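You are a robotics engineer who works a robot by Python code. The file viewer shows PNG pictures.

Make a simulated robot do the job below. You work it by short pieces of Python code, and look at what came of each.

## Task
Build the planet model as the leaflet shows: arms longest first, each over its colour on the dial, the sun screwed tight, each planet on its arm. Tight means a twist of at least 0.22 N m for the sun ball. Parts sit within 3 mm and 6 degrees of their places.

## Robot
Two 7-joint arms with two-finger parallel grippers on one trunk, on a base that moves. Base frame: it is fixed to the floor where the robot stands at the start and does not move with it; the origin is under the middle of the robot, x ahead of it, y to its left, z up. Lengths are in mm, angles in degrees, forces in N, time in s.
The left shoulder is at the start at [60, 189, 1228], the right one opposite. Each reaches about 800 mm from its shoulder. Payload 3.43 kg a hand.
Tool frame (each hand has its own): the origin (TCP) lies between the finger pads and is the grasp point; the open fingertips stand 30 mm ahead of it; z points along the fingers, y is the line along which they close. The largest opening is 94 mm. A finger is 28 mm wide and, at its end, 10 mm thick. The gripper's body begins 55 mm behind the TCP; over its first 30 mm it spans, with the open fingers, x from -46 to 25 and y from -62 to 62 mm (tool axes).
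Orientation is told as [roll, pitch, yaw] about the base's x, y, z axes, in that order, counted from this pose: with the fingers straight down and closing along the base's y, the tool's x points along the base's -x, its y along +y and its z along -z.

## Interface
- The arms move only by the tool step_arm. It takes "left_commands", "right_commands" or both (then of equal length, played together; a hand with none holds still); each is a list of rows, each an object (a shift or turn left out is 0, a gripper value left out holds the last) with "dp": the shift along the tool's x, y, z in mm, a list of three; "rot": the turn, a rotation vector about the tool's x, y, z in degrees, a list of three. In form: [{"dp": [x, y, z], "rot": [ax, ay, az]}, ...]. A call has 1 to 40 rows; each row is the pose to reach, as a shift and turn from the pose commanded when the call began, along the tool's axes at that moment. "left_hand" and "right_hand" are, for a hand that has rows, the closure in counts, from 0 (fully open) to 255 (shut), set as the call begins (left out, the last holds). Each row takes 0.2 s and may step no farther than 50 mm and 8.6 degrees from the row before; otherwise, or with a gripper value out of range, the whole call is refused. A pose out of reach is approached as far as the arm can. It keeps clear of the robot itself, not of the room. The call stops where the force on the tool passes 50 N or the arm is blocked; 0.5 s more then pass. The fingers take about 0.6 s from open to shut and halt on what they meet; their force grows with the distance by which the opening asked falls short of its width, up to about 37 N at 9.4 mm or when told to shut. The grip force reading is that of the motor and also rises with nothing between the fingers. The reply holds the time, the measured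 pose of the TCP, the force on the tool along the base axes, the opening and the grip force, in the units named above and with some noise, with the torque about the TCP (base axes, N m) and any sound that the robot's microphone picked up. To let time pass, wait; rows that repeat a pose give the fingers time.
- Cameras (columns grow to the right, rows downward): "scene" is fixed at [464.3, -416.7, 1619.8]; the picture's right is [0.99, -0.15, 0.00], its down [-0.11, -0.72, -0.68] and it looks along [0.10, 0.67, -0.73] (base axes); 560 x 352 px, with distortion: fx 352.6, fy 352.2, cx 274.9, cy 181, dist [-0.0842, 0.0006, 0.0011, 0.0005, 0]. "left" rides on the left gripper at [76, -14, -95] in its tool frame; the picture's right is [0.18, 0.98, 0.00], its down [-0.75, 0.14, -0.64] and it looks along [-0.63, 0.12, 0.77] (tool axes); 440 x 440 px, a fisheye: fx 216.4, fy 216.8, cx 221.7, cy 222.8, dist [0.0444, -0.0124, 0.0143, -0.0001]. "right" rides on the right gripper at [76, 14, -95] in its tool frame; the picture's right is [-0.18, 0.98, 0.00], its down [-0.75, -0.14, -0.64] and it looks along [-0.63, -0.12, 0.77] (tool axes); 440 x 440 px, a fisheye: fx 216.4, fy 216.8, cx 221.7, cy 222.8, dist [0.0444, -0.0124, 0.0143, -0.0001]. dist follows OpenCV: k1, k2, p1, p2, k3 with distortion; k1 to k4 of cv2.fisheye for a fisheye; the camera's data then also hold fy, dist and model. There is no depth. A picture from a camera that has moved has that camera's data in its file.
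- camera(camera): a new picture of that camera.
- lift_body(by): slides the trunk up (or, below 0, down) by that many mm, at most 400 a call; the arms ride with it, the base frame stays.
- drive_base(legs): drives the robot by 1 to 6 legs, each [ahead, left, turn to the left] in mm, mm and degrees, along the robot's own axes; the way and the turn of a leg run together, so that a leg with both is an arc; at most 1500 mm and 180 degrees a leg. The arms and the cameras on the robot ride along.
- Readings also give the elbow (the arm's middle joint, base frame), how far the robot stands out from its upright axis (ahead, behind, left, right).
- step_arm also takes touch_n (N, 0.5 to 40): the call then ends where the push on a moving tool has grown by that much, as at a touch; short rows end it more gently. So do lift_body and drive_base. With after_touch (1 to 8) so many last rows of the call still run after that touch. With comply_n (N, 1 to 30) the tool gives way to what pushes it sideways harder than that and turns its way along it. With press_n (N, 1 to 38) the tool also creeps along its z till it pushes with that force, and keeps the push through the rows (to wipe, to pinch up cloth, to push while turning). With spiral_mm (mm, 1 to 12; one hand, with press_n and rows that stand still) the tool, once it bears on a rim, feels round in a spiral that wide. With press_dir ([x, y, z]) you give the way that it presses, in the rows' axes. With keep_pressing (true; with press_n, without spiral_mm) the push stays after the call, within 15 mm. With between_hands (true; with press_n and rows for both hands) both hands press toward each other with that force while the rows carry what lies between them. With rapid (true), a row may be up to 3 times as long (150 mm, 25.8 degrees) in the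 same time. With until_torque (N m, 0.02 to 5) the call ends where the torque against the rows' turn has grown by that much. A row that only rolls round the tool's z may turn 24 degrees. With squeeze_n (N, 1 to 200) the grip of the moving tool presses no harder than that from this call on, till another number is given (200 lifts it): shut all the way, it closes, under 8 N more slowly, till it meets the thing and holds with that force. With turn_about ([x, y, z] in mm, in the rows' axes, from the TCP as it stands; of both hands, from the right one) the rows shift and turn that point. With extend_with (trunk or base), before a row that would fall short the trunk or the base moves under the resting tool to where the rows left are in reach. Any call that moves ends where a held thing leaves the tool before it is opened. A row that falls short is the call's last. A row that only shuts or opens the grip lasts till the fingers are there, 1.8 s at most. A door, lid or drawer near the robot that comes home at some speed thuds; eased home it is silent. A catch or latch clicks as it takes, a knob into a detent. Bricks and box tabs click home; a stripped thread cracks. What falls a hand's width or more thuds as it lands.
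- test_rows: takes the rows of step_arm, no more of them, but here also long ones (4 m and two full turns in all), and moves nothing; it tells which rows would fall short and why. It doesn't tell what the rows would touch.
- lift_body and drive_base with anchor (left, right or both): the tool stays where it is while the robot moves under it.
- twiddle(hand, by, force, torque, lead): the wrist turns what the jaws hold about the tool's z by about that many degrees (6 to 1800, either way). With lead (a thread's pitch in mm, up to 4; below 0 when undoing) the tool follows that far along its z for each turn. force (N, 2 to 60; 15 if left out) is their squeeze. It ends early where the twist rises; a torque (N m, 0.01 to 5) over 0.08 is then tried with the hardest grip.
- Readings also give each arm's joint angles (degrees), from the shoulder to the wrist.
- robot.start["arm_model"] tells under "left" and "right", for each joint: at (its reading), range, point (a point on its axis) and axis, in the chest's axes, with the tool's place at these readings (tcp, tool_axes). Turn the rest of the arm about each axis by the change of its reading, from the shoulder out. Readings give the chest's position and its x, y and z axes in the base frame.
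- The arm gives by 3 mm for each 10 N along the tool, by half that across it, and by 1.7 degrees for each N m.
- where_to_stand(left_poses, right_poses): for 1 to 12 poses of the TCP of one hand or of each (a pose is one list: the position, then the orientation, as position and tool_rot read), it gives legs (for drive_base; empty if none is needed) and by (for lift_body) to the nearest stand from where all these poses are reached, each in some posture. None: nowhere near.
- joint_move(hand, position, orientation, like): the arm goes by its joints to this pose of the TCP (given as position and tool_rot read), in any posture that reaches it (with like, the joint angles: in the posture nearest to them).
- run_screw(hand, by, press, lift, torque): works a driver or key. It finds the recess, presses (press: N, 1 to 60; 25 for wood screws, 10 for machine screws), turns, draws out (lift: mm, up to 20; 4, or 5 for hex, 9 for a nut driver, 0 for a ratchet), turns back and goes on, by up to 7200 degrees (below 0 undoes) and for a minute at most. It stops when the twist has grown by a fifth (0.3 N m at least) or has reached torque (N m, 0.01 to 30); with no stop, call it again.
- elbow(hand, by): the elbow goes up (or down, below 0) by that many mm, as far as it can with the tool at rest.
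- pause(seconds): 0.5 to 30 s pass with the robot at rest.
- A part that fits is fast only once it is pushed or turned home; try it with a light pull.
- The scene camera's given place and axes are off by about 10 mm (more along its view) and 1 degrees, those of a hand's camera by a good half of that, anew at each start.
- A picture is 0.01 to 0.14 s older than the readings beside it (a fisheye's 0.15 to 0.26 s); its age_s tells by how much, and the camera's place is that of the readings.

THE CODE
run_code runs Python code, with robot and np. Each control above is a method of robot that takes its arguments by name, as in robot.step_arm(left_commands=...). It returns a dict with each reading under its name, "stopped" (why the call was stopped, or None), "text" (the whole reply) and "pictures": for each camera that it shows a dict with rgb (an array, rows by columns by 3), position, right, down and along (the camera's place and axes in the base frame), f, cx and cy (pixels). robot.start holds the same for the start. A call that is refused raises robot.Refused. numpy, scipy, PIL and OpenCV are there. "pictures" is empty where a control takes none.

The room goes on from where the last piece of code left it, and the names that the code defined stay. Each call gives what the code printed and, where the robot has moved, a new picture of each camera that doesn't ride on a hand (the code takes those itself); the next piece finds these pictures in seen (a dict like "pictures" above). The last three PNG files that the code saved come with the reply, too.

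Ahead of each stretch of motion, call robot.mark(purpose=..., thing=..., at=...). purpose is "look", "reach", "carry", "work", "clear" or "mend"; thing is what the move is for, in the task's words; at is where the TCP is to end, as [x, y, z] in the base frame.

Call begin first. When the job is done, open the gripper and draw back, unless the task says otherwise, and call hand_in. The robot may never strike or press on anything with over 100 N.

Request:
begin()

```text
The code runs in /workdir/runs/start0.
time: 0.0
left_position: [174.2, 528.6, 1088.0]
left_tool_rot: [0.0, 0.0, 0.0]
left_force: [0.2, 0.2, 0.7]
left_moment: [-0.03, 0.03, 0.01]
left_width: 94.0
left_finger_force: 0.0
left_joint angles: [71.6, 18.3, 15.8, 109.3, 0.0, 36.5, -71.6]
left_elbow: [112.9, 345.4, 1488.5]
right_position: [349.1, 28.9, 1038.7]
right_tool_rot: [-0.1, 0.1, 0.0]
right_force: [0.2, 1.1, 0.2]
right_moment: [0.01, -0.01, 0.01]
right_width: 93.9
right_finger_force: 0.1
right_joint angles: [-36.8, 22.9, 21.8, 106.2, 0.1, 29.1, 36.8]
right_elbow: [219.6, -70.0, 1461.1]
trunk travel left (down, up): [-800.0, 190.0]
robot x, y, heading: [-1.4, 3.8, -0.3]
stands out: [404.0, 230.0, 591.0, 279.0]
chest position: [1.5, 1.8, 1228.0]
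chest axes: [[1.0, 0.0, -0.0007], [0.0, 1.0, -0.0016], [0.0007, 0.0016, 1.0]]
at 0 s; pictures: scene
```

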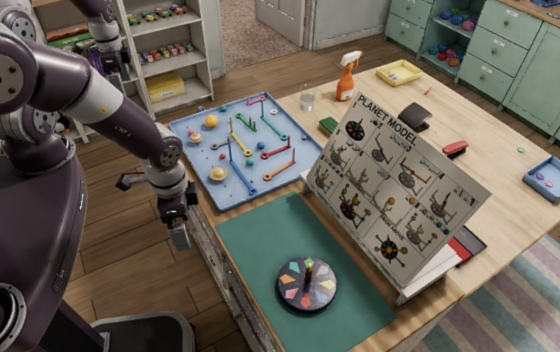

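```python
import numpy as np, cv2
from PIL import Image
print(robot.start.keys())
print(robot.start['arm_model'])
for c in ['scene','left','right']:
    r=robot.camera(camera=c)
    p=r['pictures'][c]
    print(c,{k:v for k,v in p.items() if k!='rgb'})
    im=Image.fromarray(p['rgb'])
    s=3 if c=='scene' else 2
    im.resize((im.width*s,im.height*s),Image.LANCZOS).save(f'{c}0.png')
print(r['text'])
```

```text
dict_keys(['stopped', 'text', 'time', 'left_position', 'left_tool_rot', 'left_force', 'left_moment', 'left_width', 'left_finger_force', 'left_joint angles', 'left_elbow', 'right_position', 'right_tool_rot', 'right_force', 'right_moment', 'right_width', 'right_finger_force', 'right_joint angles', 'right_elbow', 'trunk travel left (down, up)', 'robot x, y, heading', 'stands out', 'chest position', 'chest axes', 'pictures', 'arm_model'])
{'left': {'at': [71.58, 18.31, 15.81, 109.33, -0.02, 36.52, -71.57], 'range': [[-129.0, 129.0], [-18.0, 155.0], [-26.0, 95.0], [2.0, 147.0], [-164.0, 164.0], [-115.0, 55.0], [-172.0, 172.0]], 'point': [[59.2, 187.0, -99.3], [59.1, 186.9, 0.7], [74.8, 233.9, 151.5], [111.9, 345.5, 263.7], [137.1, 420.9, 215.0], [171.8, 525.0, 67.4], [171.8, 525.2, -2.6]], 'axis': [[-0.0007, -0.0016, 1.0], [-0.9488, 0.316, -0.0002], [-0.9488, 0.316, -0.0002], [-0.9488, 0.316, -0.0002], [-0.1887, -0.5662, 0.8024], [-0.9487, 0.3163, 0.0001], [-0.0006, -0.0021, 1.0]], 'slides': [False, False, False, False, False, False, False], 'tcp': [171.9, 525.5, -137.6], 'tool_axes': [[-1.0, 0.0, -0.0006], [0.0, 1.0, 0.0021], [0.0006, 0.0021, -1.0]]}, 'right': {'at': [-36.83, 22.9, 21.76, 106.23, 0.05, 29.08, 36.78], 'range': [[-129.0, 129.0], [-18.0, 155.0], [-26.0, 95.0], [2.0, 147.0], [-164.0, 164.0], [-115.0, 55.0], [-172.0, 172.0]], 'point': [[59.2, -190.6, -99.9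], [59.1, -190.8, 0.1], [108.5, -154.0, 146.5], [217.5, -72.5, 235.2], [275.5, -29.0, 176.6], [347.2, 24.9, 16.0], [347.3, 25.0, -54.0]], 'axis': [[0.0007, 0.0016, -1.0], [-0.5994, 0.8004, 0.0009], [-0.5994, 0.8004, 0.0009], [-0.5994, 0.8004, 0.0009], [0.3899, 0.2929, -0.873], [-0.5988, 0.8009, 0.0013], [0.0007, 0.0022, -1.0]], 'slides': [False, False, False, False, False, False, False], 'tcp': [347.4, 25.3, -189.0], 'tool_axes': [[-1.0, -0.0001, -0.0007], [-0.0001, 1.0, 0.0022], [0.0007, 0.0022, -1.0]]}}
scene {'position': array([ 464.3, -416.7, 1619.8]), 'right': array([ 0.9891, -0.1472,  0.    ]), 'down': array([-0.1077, -0.7241, -0.6813]), 'along': array([ 0.1003,  0.6738, -0.732 ]), 'f': 352.6, 'cx': 274.9, 'cy': 181.0, 'fy': 352.2, 'dist': array([-0.0842,  0.0006,  0.0011,  0.0005,  0.    ]), 'model': 'radial', 'age_s': 0.101}
left {'position': array([  96.4,  513.2, 1182.2]), 'right': array([-0.1824,  0.9832, -0.    ]), 'down': array([0.7547, 0.14  , 0.6411]), 'along': array([ 0.6302,  0.1169, -0.7675]), 'f': 216.4, 'cx': 221.7, 'cy': 222.8, 'fy': 216.8, 'dist': array([ 0.0444, -0.0124,  0.0143, -0.0001]), 'model': 'fisheye', 'age_s': 0.167}
right {'position': array([ 272.9,   42.3, 1133.2]), 'right': array([ 0.1853,  0.9827, -0.002 ]), 'down': array([ 0.7538, -0.1408,  0.6419]), 'along': array([ 0.6304, -0.1204, -0.7668]), 'f': 216.4, 'cx': 221.7, 'cy': 222.8, 'fy': 216.8, 'dist': array([ 0.0444, -0.0124,  0.0143, -0.0001]), 'model': 'fisheye', 'age_s': 0.173}
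taken
at 0 s; pictures: scene0.png, left0.png, right0.png
```

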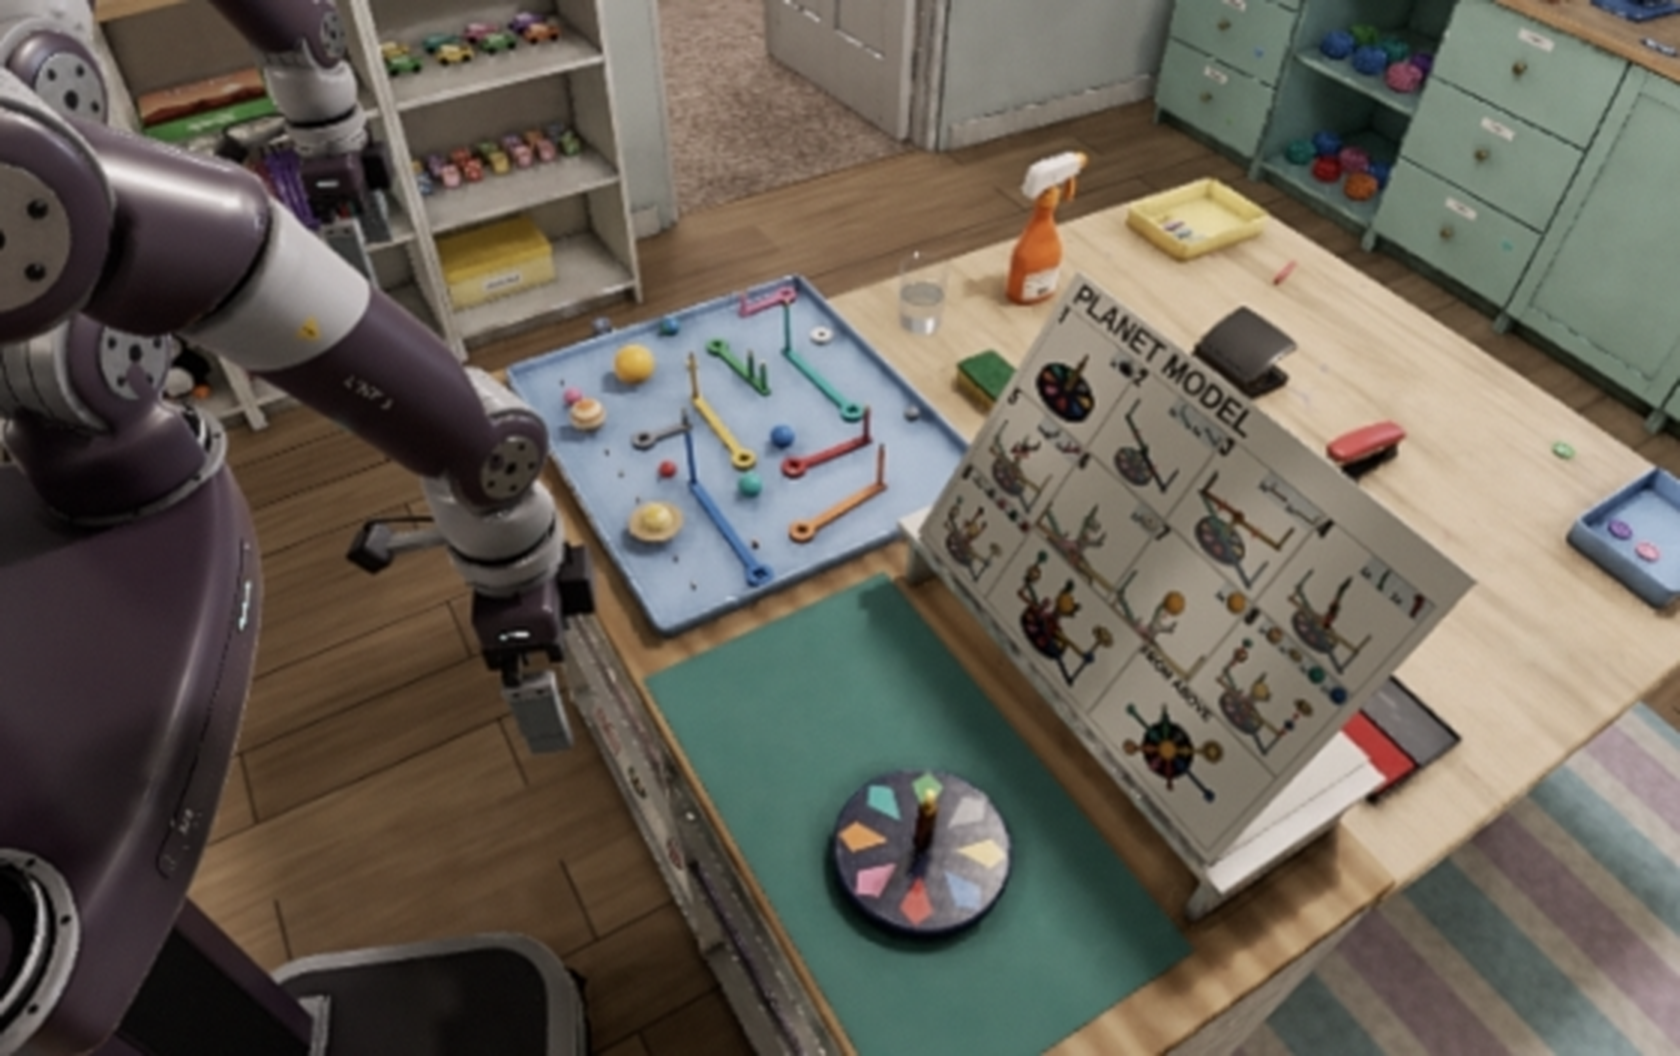

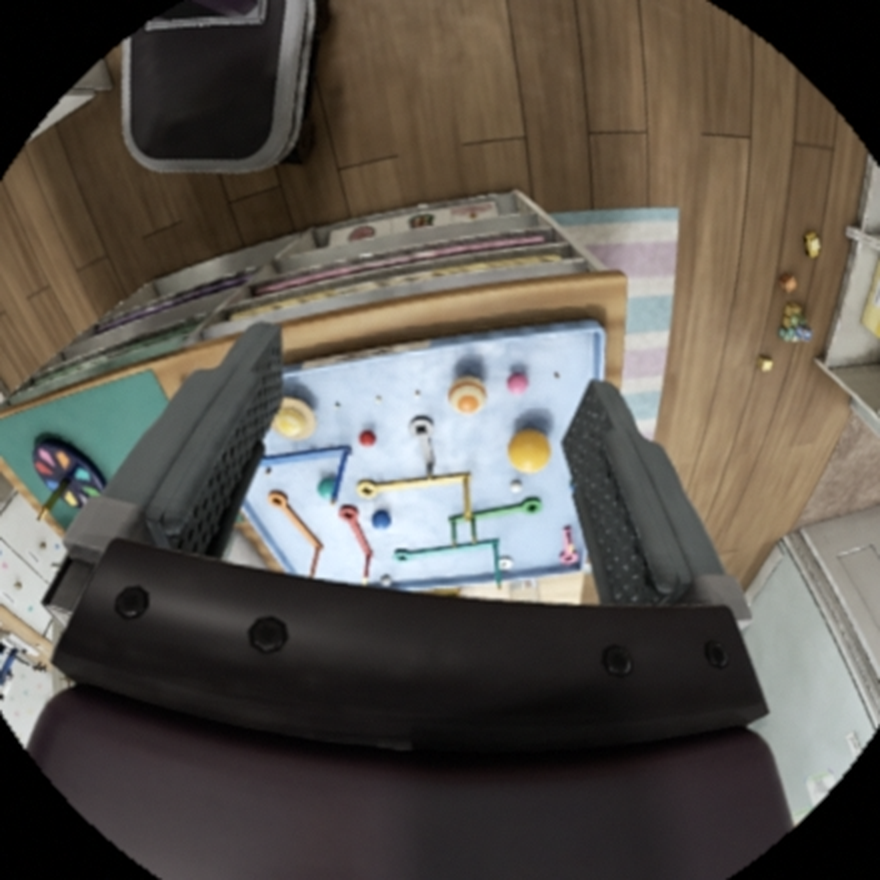

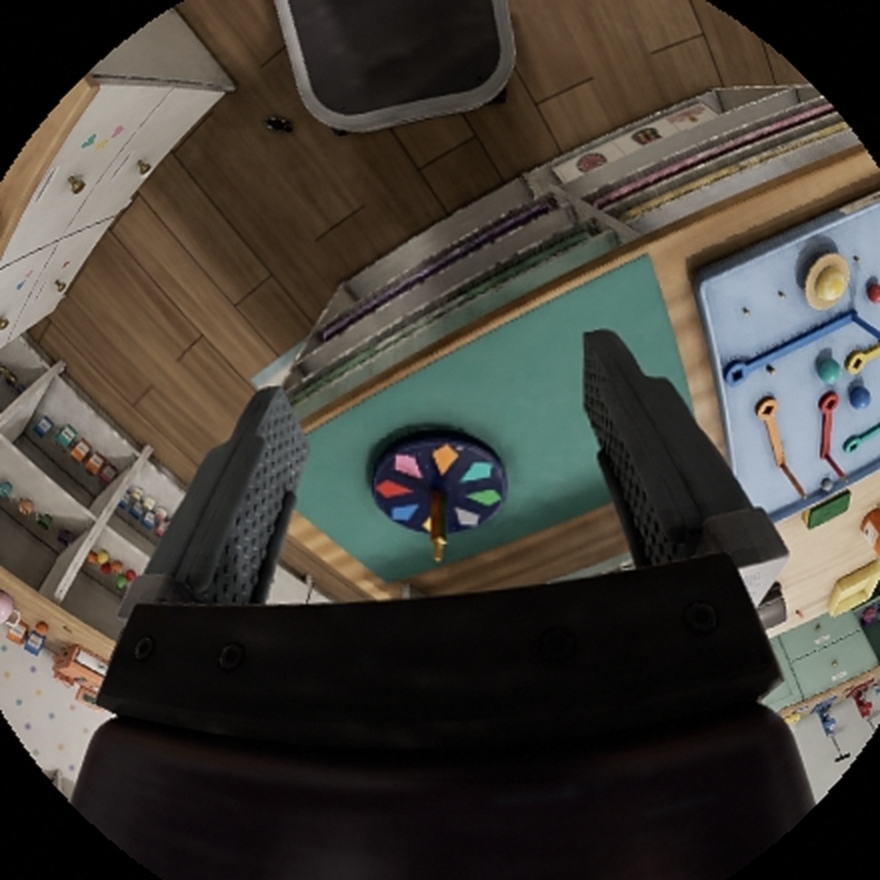

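```python
def avg(c,n=6):
    ims=[]
    for i in range(n):
        r=robot.camera(camera=c); p=r['pictures'][c]; ims.append(p['rgb'].astype(np.float32))
    p=dict(p); p['rgb']=np.mean(ims,0); p['read']={k:v for k,v in r.items() if k not in('pictures','text')}
    return p
def crop(p,x0,y0,x1,y1,s,name,gam=1.0,grid=0):
    a=p['rgb'] if isinstance(p,dict) else p
    a=np.asarray(a,np.float32)
    a=255*(np.clip(a,0,255)/255)**gam
    c=a[y0:y1,x0:x1]
    c=cv2.resize(c,None,fx=s,fy=s,interpolation=cv2.INTER_CUBIC)
    c=np.ascontiguousarray(np.clip(c,0,255).astype(np.uint8))
    if grid:
        for x in range((x0//grid+1)*grid,x1,grid):
            X=int((x-x0+0.5)*s); cv2.line(c,(X,0),(X,8),(255,255,0),1); cv2.putText(c,str(x),(X-12,20),0,0.4,(255,255,0),1)
        for y in range((y0//grid+1)*grid,y1,grid):
            Y=int((y-y0+0.5)*s); cv2.line(c,(0,Y),(8,Y),(255,255,0),1); cv2.putText(c,str(y),(10,Y+4),0,0.4,(255,255,0),1)
    Image.fromarray(c).save(name)
    return c
S0=avg('scene',12); L0=avg('left',10); R0=avg('right',10)
crop(S0,295,80,500,300,6,'a.png',0.7)
crop(S0,160,80,335,220,8,'b.png',1,10)
crop(L0,110,150,320,310,7,'c.png',1.2,10)
print(S0['read']['time'])
```

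```text
Traceback (most recent call last):
  File "code2", line 26, in <module>
    print(S0['read']['time'])
          ~~~~~~~~~~^^^^^^^^
KeyError: 'time'
at 0 s; pictures: a.png, b.png, c.png
```

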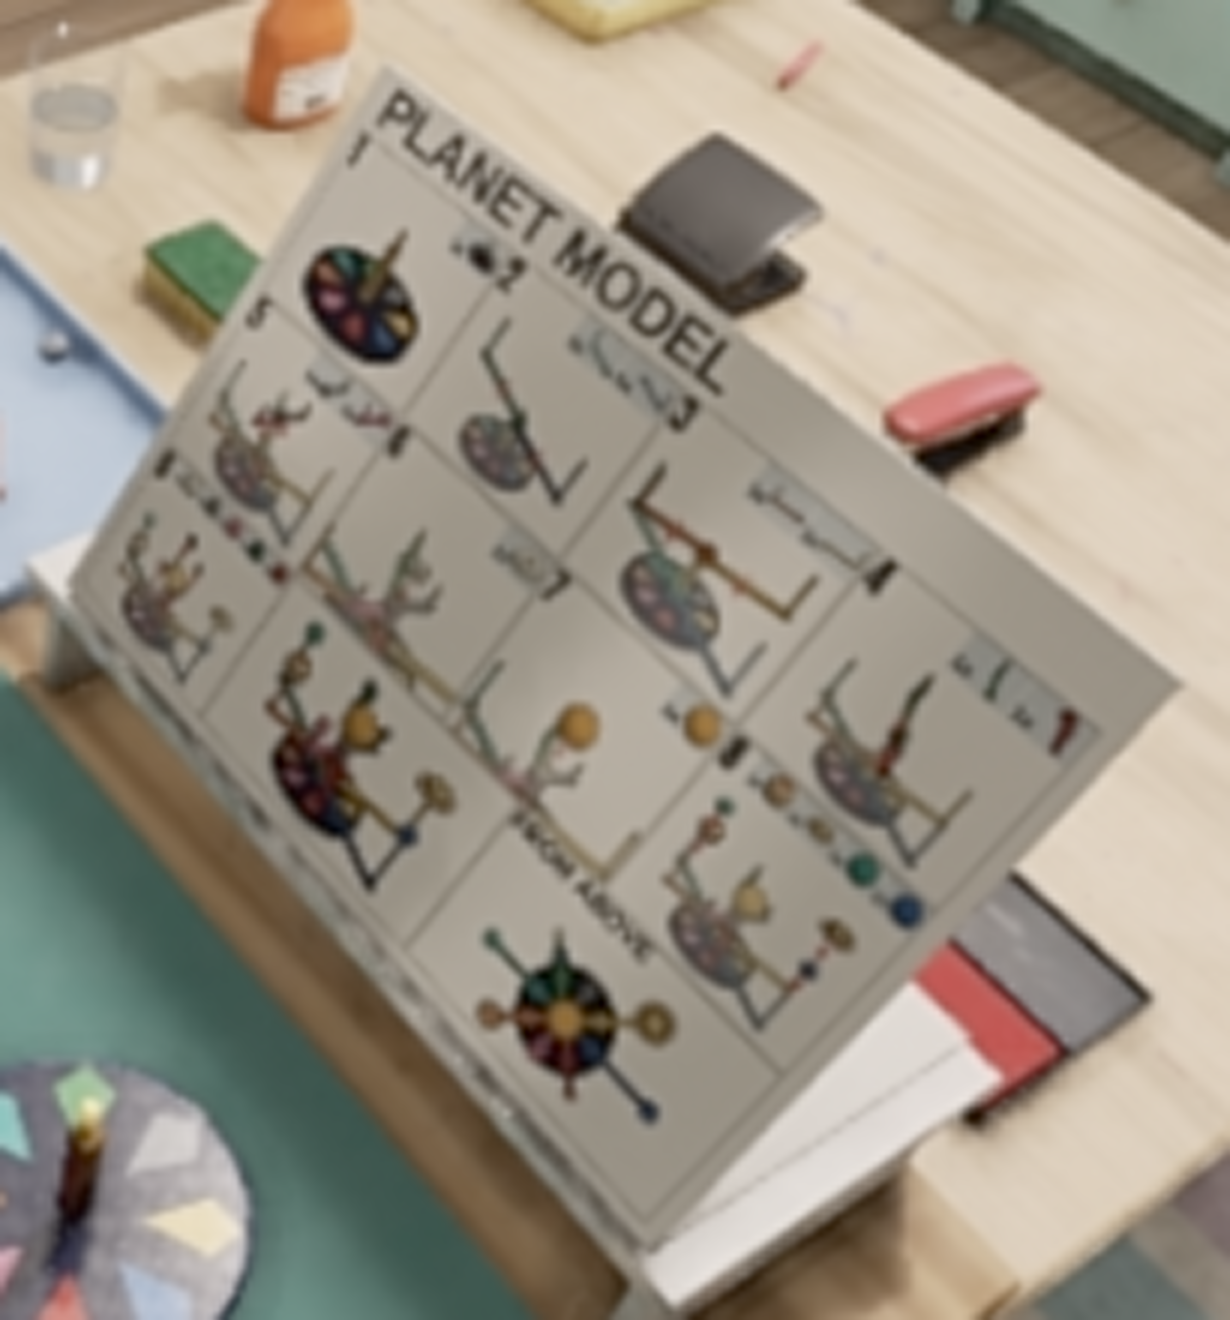

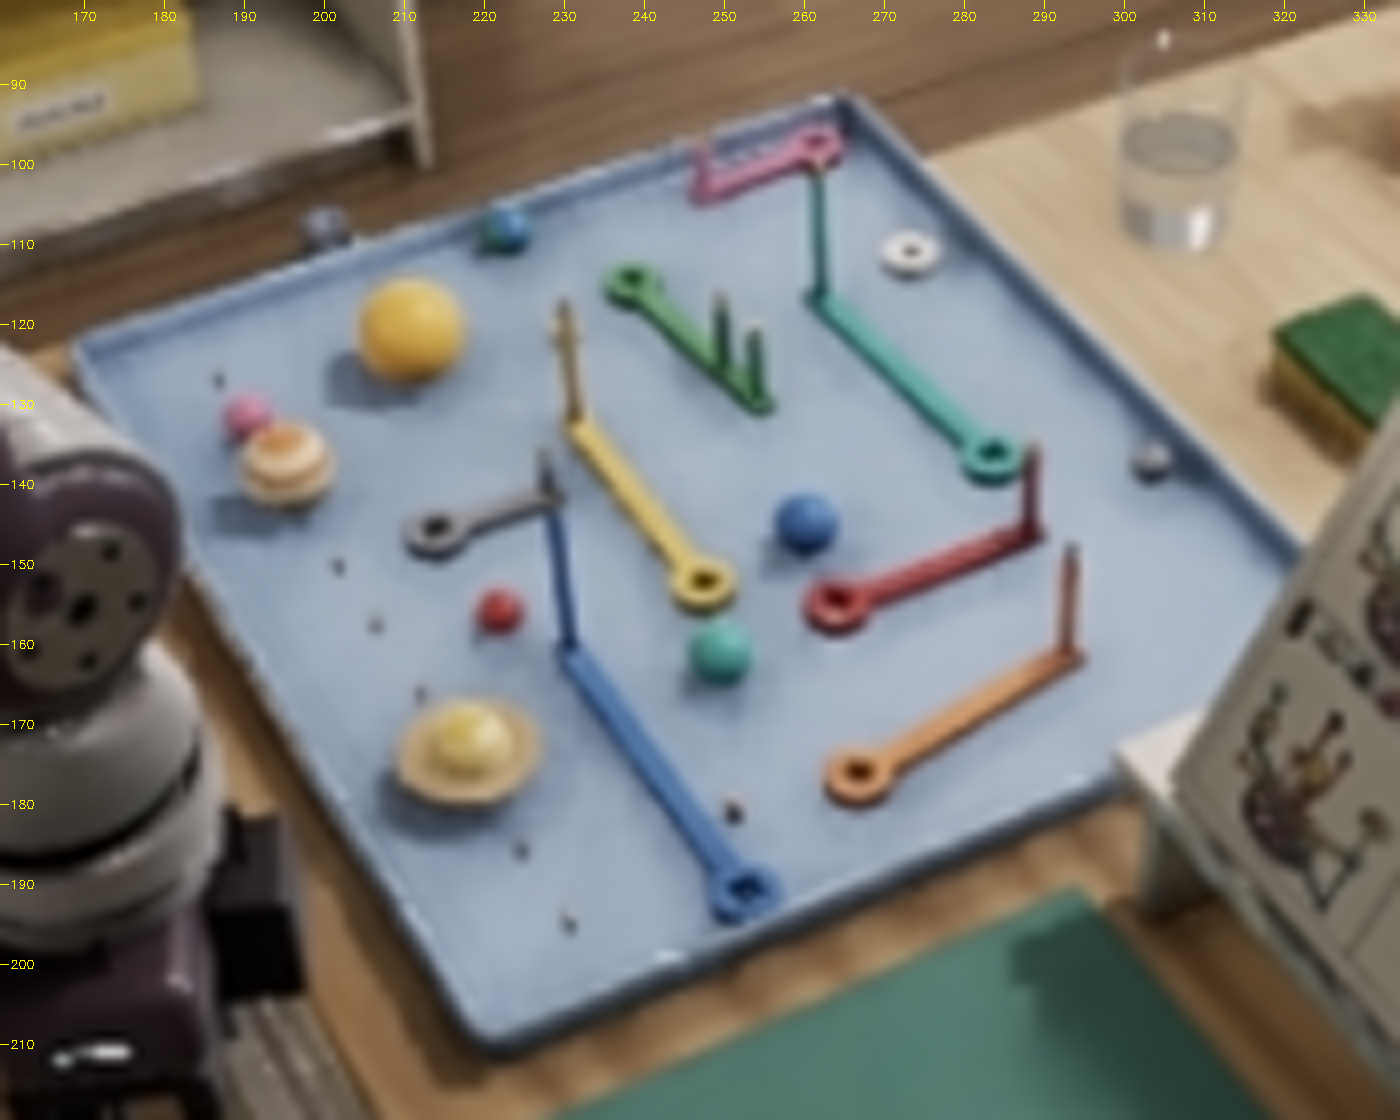

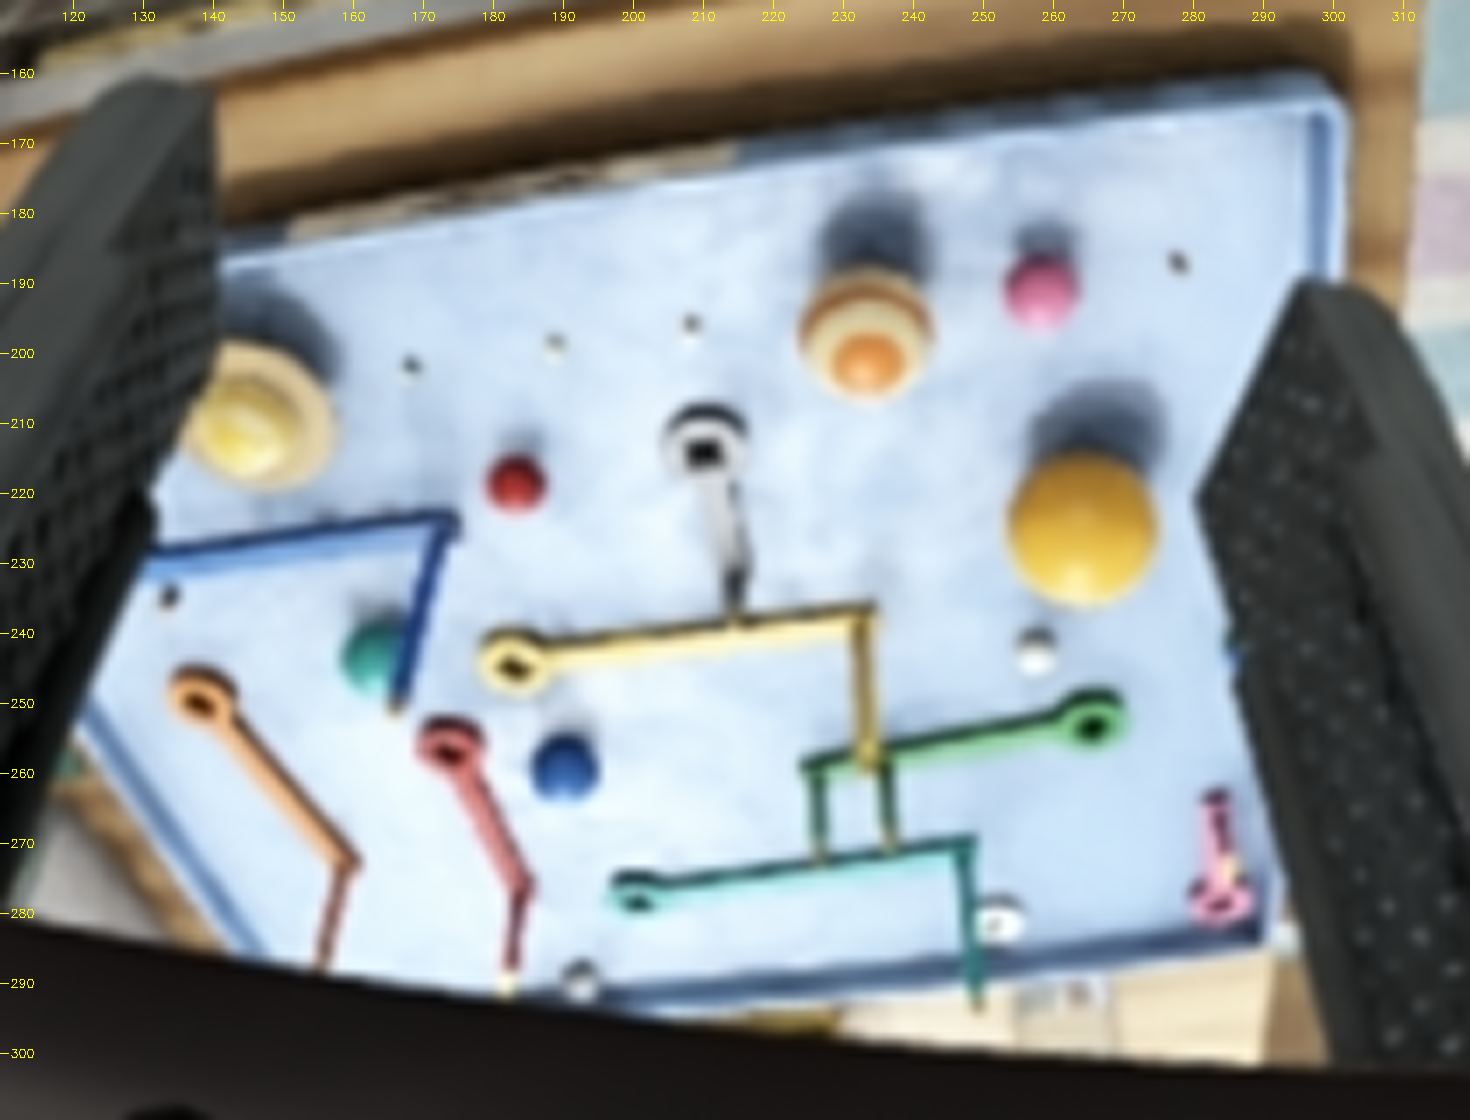

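```python
from scipy.spatial.transform import Rotation as Rot
from scipy.optimize import least_squares
np.set_printoptions(precision=2,suppress=True,linewidth=160)
def Kof(p): return np.array([[p['f'],0,p['cx']],[0,p['fy'],p['cy']],[0,0,1.]])
def Rof(p):
    M=np.array([p['right'],p['down'],p['along']]).T
    u,s,vt=np.linalg.svd(M); return u@vt
def proj(p,X):
    X=np.atleast_2d(np.asarray(X,float)); c=(X-p['position'])@Rof(p)
    if p['model']=='fisheye':
        r=np.hypot(c[:,0],c[:,1])+1e-12; th=np.arctan2(r,c[:,2]); k=p['dist']
        td=th*(1+k[0]*th**2+k[1]*th**4+k[2]*th**6+k[3]*th**8)
        return np.c_[p['f']*td*c[:,0]/r+p['cx'],p['fy']*td*c[:,1]/r+p['cy']]
    x=c[:,0]/c[:,2]; y=c[:,1]/c[:,2]; k1,k2,p1,p2,k3=p['dist']; r2=x*x+y*y
    d=1+k1*r2+k2*r2**2+k3*r2**3
    return np.c_[p['f']*(x*d+2*p1*x*y+p2*(r2+2*x*x))+p['cx'],p['fy']*(y*d+p1*(r2+2*y*y)+2*p2*x*y)+p['cy']]
def ray(p,uv):
    uv=np.asarray(uv,float)
    if p['model']=='fisheye':
        x=(uv[0]-p['cx'])/p['f']; y=(uv[1]-p['cy'])/p['fy']; td=np.hypot(x,y)+1e-12; k=p['dist']; th=td
        for i in range(30):
            f=th*(1+k[0]*th**2+k[1]*th**4+k[2]*th**6+k[3]*th**8)-td
            th-=f/(1+3*k[0]*th**2+5*k[1]*th**4+7*k[2]*th**6+9*k[3]*th**8)
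        v=np.array([np.sin(th)*x/td,np.sin(th)*y/td,np.cos(th)])
    else:
        q=cv2.undistortPoints(uv.reshape(1,1,2),Kof(p),np.array(p['dist'])).ravel(); v=np.array([q[0],q[1],1]); v/=np.linalg.norm(v)
    return Rof(p)@v
def atz(p,uv,z):
    d=ray(p,uv); return p['position']+d*(z-p['position'][2])/d[2]
def tri(*obs):
    A=np.zeros((3,3)); b=np.zeros(3)
    for p,uv in obs:
        d=ray(p,uv); M=np.eye(3)-np.outer(d,d); A+=M; b+=M@p['position']
    X=np.linalg.solve(A,b)
    return X,np.array([np.linalg.norm(np.cross(X-p['position'],ray(p,uv))) for p,uv in obs])
def bS(x,y): return (160+x/8-.5,80+y/8-.5)
def cL(x,y): return (110+x/7-.5,150+y/7-.5)
pts={'sun':(bS(412,331),cL(1083,529)),'venus':(bS(247,419),cL(1042,291)),'jup':(bS(287,464),cL(866,333)),'mars':(bS(500,611),cL(516,483)),
'nep':(bS(807,523),cL(565,768)),'greyhub':(bS(436,532),cL(705,450)),'yelhub':(bS(704,580),cL(515,665)),'greenhub':(bS(632,278),cL(1092,725)),
'redhub':(bS(838,600),cL(450,750)),'orhub':(bS(859,772),cL(201,700)),'tealhub':(bS(992,453),cL(638,900)),'pinkhub':(bS(816,143),cL(1220,903)),'washer':(bS(911,251),cL(997,924)),'merc':(bS(1151,461),cL(581,981))}
for k,(a,b) in pts.items(): print(k,*tri((S0,a),(L0,b)))
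crop(R0,170,200,270,300,10,'a.png',0.8,10)
crop(S0,265,240,350,325,12,'b.png',0.8,10)
crop(R0,340,100,440,270,8,'c.png',1,10)
```

```text
sun [384.54 663.06 816.31] [1.32 1.32]
venus [307.51 627.72 803.23] [2.84 2.84]
jup [327.07 579.14 812.73] [1.56 1.56]
mars [415.24 482.5  798.17] [0. 0.]
nep [550.38 511.45 803.51] [1.47 1.47]
greyhub [390.19 541.   796.91] [1.32 1.32]
yelhub [502.75 488.26 797.59] [1.15 1.15]
greenhub [488.8  703.58 803.44] [0.4 0.4]
redhub [557.67 466.07 797.23] [2.29 2.29]
orhub [552.94 365.15 795.35] [2.65 2.65]
tealhub [638.58 550.03 799.41] [2.37 2.37]
pinkhub [589.63 798.48 806.43] [1.49 1.49]
washer [625.   706.61 801.15] [1.44 1.44]
merc [707.55 531.27 801.17] [2.91 2.91]
at 0 s; pictures: a.png, b.png, c.png
```

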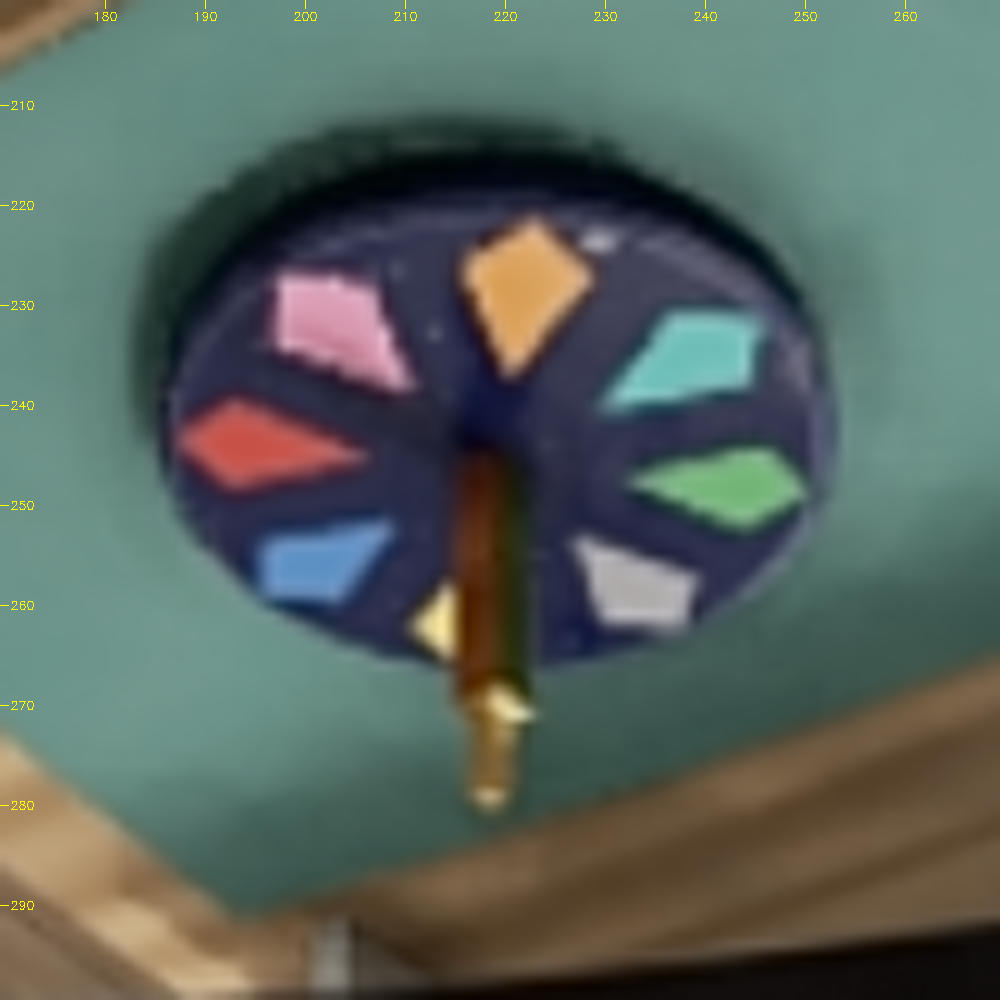

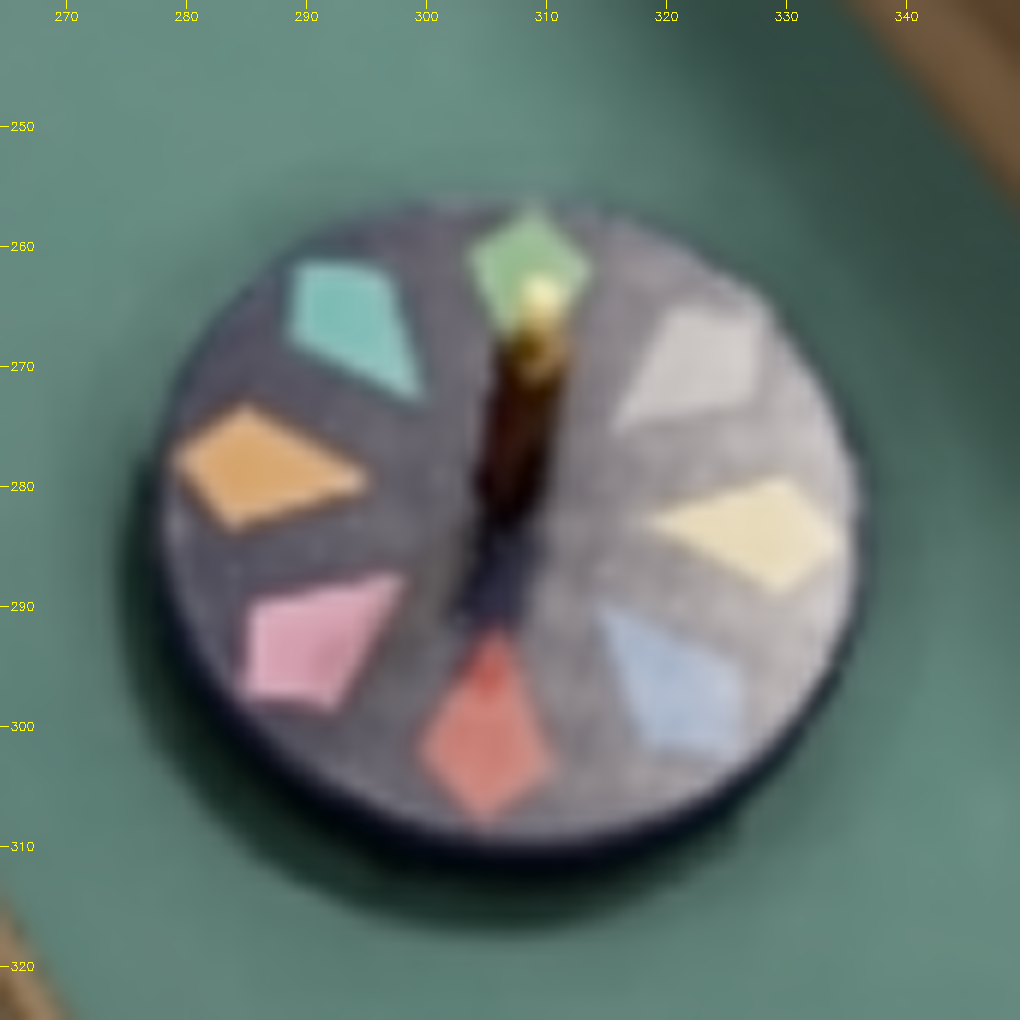

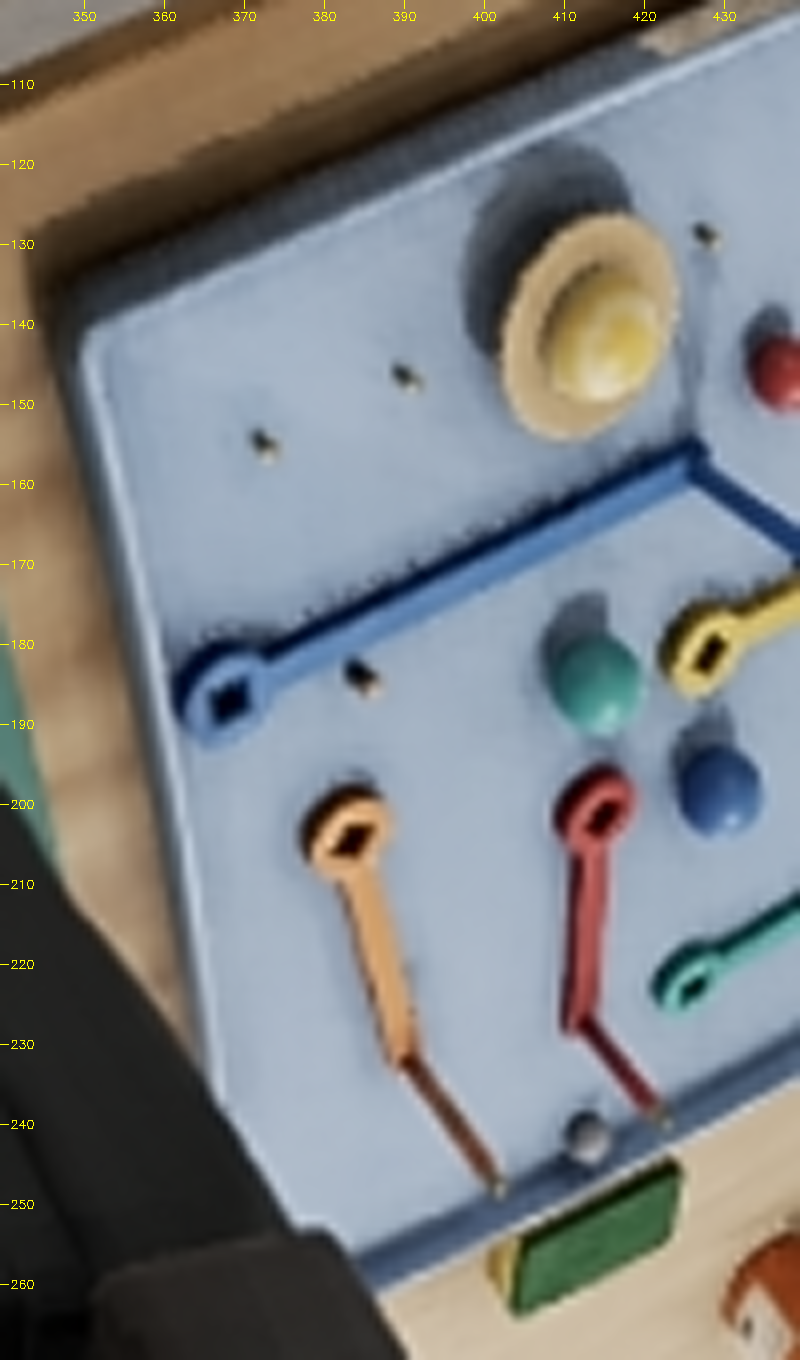

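```python
def aR(x,y): return (170+x/10-.5,200+y/10-.5)
def bS2(x,y): return (265+x/12-.5,240+y/12-.5)
def cR(x,y): return (340+x/8-.5,100+y/8-.5)
dial={'or_o':(aR(535,215),bS2(170,460)),'or_i':(aR(513,380),bS2(372,482)),'pk_o':(aR(278,272),bS2(241,697)),'pk_i':(aR(418,392),bS2(405,574)),
'rd_o':(aR(174,440),bS2(485,828)),'rd_i':(aR(370,456),bS2(498,625)),'bl_o':(aR(260,600),bS2(738,762)),'bl_i':(aR(395,522),bS2(598,600)),
'gy_o':(aR(688,630),bS2(765,315)),'gy_i':(aR(573,535),bS2(610,436)),'gr_o':(aR(808,495),bS2(535,202)),'tl_o':(aR(762,316),bS2(296,260)),'tl_i':(aR(602,410),bS2(426,403)),'top':(aR(489,797),bS2(541,291))}
for k,(a,b) in dial.items(): print(k,*tri((R0,a),(S0,b)))
pr={'bluehub':(cR(230,700),bS(745,888)),'orhub':(cR(352,839),bS(859,772)),'redhub':(cR(601,814),bS(838,600)),'yelhub':(cR(712,653),bS(704,580)),'tealhub':(cR(693,986),bS(992,453)),'ura':(cR(596,686),bS(720,653)),'nep':(cR(720,791),bS(807,523)),'merc':(cR(588,1136),bS(1151,461))}
for k,(a,b) in pr.items(): print(k,*tri((R0,a),(S0,b)))
# leaflet rectification
def aS(x,y): return (295+x/6-.5,80+y/6-.5)
cor=np.array([aS(385,65),aS(1182,686),aS(648,1250),aS(68,590)])
und=cv2.undistortPoints(cor.reshape(-1,1,2),Kof(S0),S0['dist']).reshape(-1,2)
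W,H=1600,1250
Hm=cv2.getPerspectiveTransform(np.float32([[0,0],[W,0],[W,H],[0,H]]),np.float32(und))
g=np.stack(np.meshgrid(np.arange(-20,W+20),np.arange(-20,H+80)),-1).reshape(-1,1,2).astype(np.float32)
n=cv2.perspectiveTransform(g,Hm).reshape(-1,2)
c=np.c_[n,np.ones(len(n))]@Rof(S0).T+S0['position']
uv=proj(S0,c).reshape(H+100,W+40,2).astype(np.float32)
im=cv2.remap(S0['rgb'],uv[...,0],uv[...,1],cv2.INTER_LANCZOS4)
im=np.clip(im*1.5,0,255).astype(np.uint8); Image.fromarray(im).save('a.png')
```

```text
or_o [534.42  -3.84 812.13] [1.61 1.61]
or_i [574.97 -15.94 813.95] [1.55 1.55]
pk_o [540.54 -56.91 810.69] [1.53 1.53]
pk_i [577.89 -36.26 811.14] [2.01 2.01]
rd_o [583.32 -91.33 810.27] [1.92 1.92]
rd_i [594.34 -50.37 811.53] [2.08 2.08]
bl_o [635.65 -86.42 811.88] [1.94 1.94]
bl_i [615.08 -49.16 812.62] [2.65 2.65]
gy_o [665.02   9.39 811.85] [2.9 2.9]
gy_i [626.54 -12.13 811.56] [1.74 1.74]
gr_o [621.26  41.68 815.19] [3.34 3.34]
tl_o [567.97  37.02 813.78] [2.56 2.56]
tl_i [589.52   0.72 811.84] [2.18 2.18]
top [602.28 -24.45 898.03] [2.61 2.61]
bluehub [501.22 291.83 813.51] [3.39 3.39]
orhub [552.67 347.23 811.71] [3.72 3.72]
redhub [557.8  446.65 811.45] [4.71 4.71]
yelhub [503.38 466.45 813.44] [3.91 3.91]
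tealhub [637.43 528.6  813.33] [5.42 5.42]
ura [505.05 413.45 820.49] [4.05 4.05]
nep [550.46 490.29 817.58] [4.72 4.72]
merc [705.92 513.52 812.32] [5.81 5.81]
at 0 s; pictures: a.png
```

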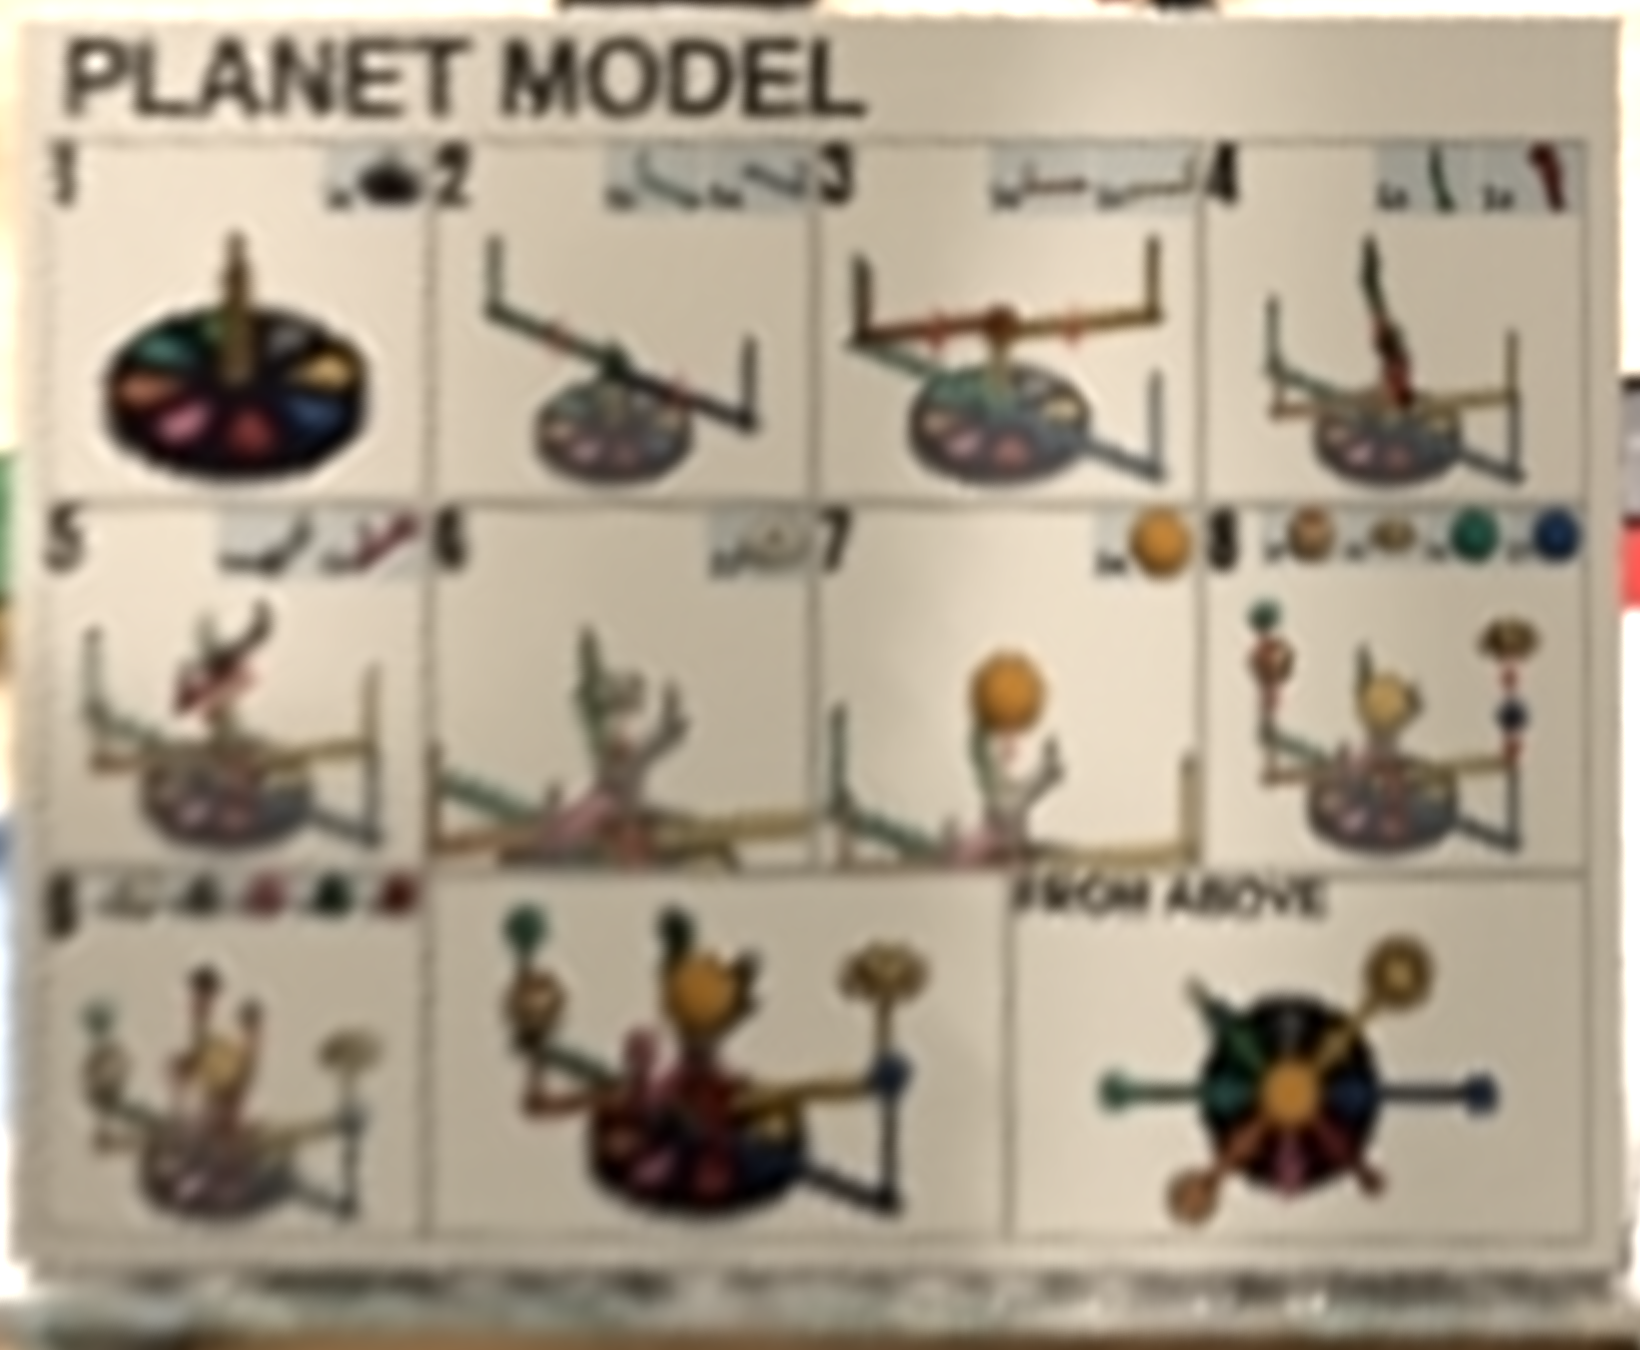

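```python
def ortho(p,x0,x1,y0,y1,z,s,name=None,gam=1.0,grid=50):
    # picture: up = +x, left = +y
    xs=np.arange(x1,x0,-1/s); ys=np.arange(y1,y0,-1/s)
    X,Y=np.meshgrid(xs,ys,indexing='ij')
    uv=proj(p,np.c_[X.ravel(),Y.ravel(),np.full(X.size,z)]).reshape(*X.shape,2).astype(np.float32)
    im=cv2.remap(np.asarray(p['rgb'],np.float32),uv[...,0],uv[...,1],cv2.INTER_CUBIC)
    im=np.ascontiguousarray((255*(np.clip(im,0,255)/255)**gam).astype(np.uint8))
    if grid:
        for x in np.arange(np.ceil(x0/grid)*grid,x1,grid):
            r=int(round((x1-x)*s)); cv2.putText(im,'%g'%x,(2,r+4),0,0.4,(255,255,0),1)
            for y in np.arange(np.ceil(y0/grid)*grid,y1,grid):
                c=int(round((y1-y)*s)); cv2.drawMarker(im,(c,r),(255,255,0),cv2.MARKER_CROSS,5,1)
        for y in np.arange(np.ceil(y0/grid)*grid,y1,grid):
            c=int(round((y1-y)*s)); cv2.putText(im,'%g'%y,(c-12,12),0,0.4,(255,255,0),1)
    if name: Image.fromarray(im).save(name)
    return im
ortho(S0,100,1000,-400,900,797,1.2,'a.png',0.8)
a=ortho(R0,-100,700,-500,900,0,0.8,None,0.6,100); b=ortho(L0,-100,700,-500,900,0,0.8,None,0.6,100)
Image.fromarray(np.vstack([a,b])).save('b.png')
ortho(L0,200,800,200,900,797,2,'c.png',1.2)
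```

```text
at 0 s; pictures: a.png, b.png, c.png
```

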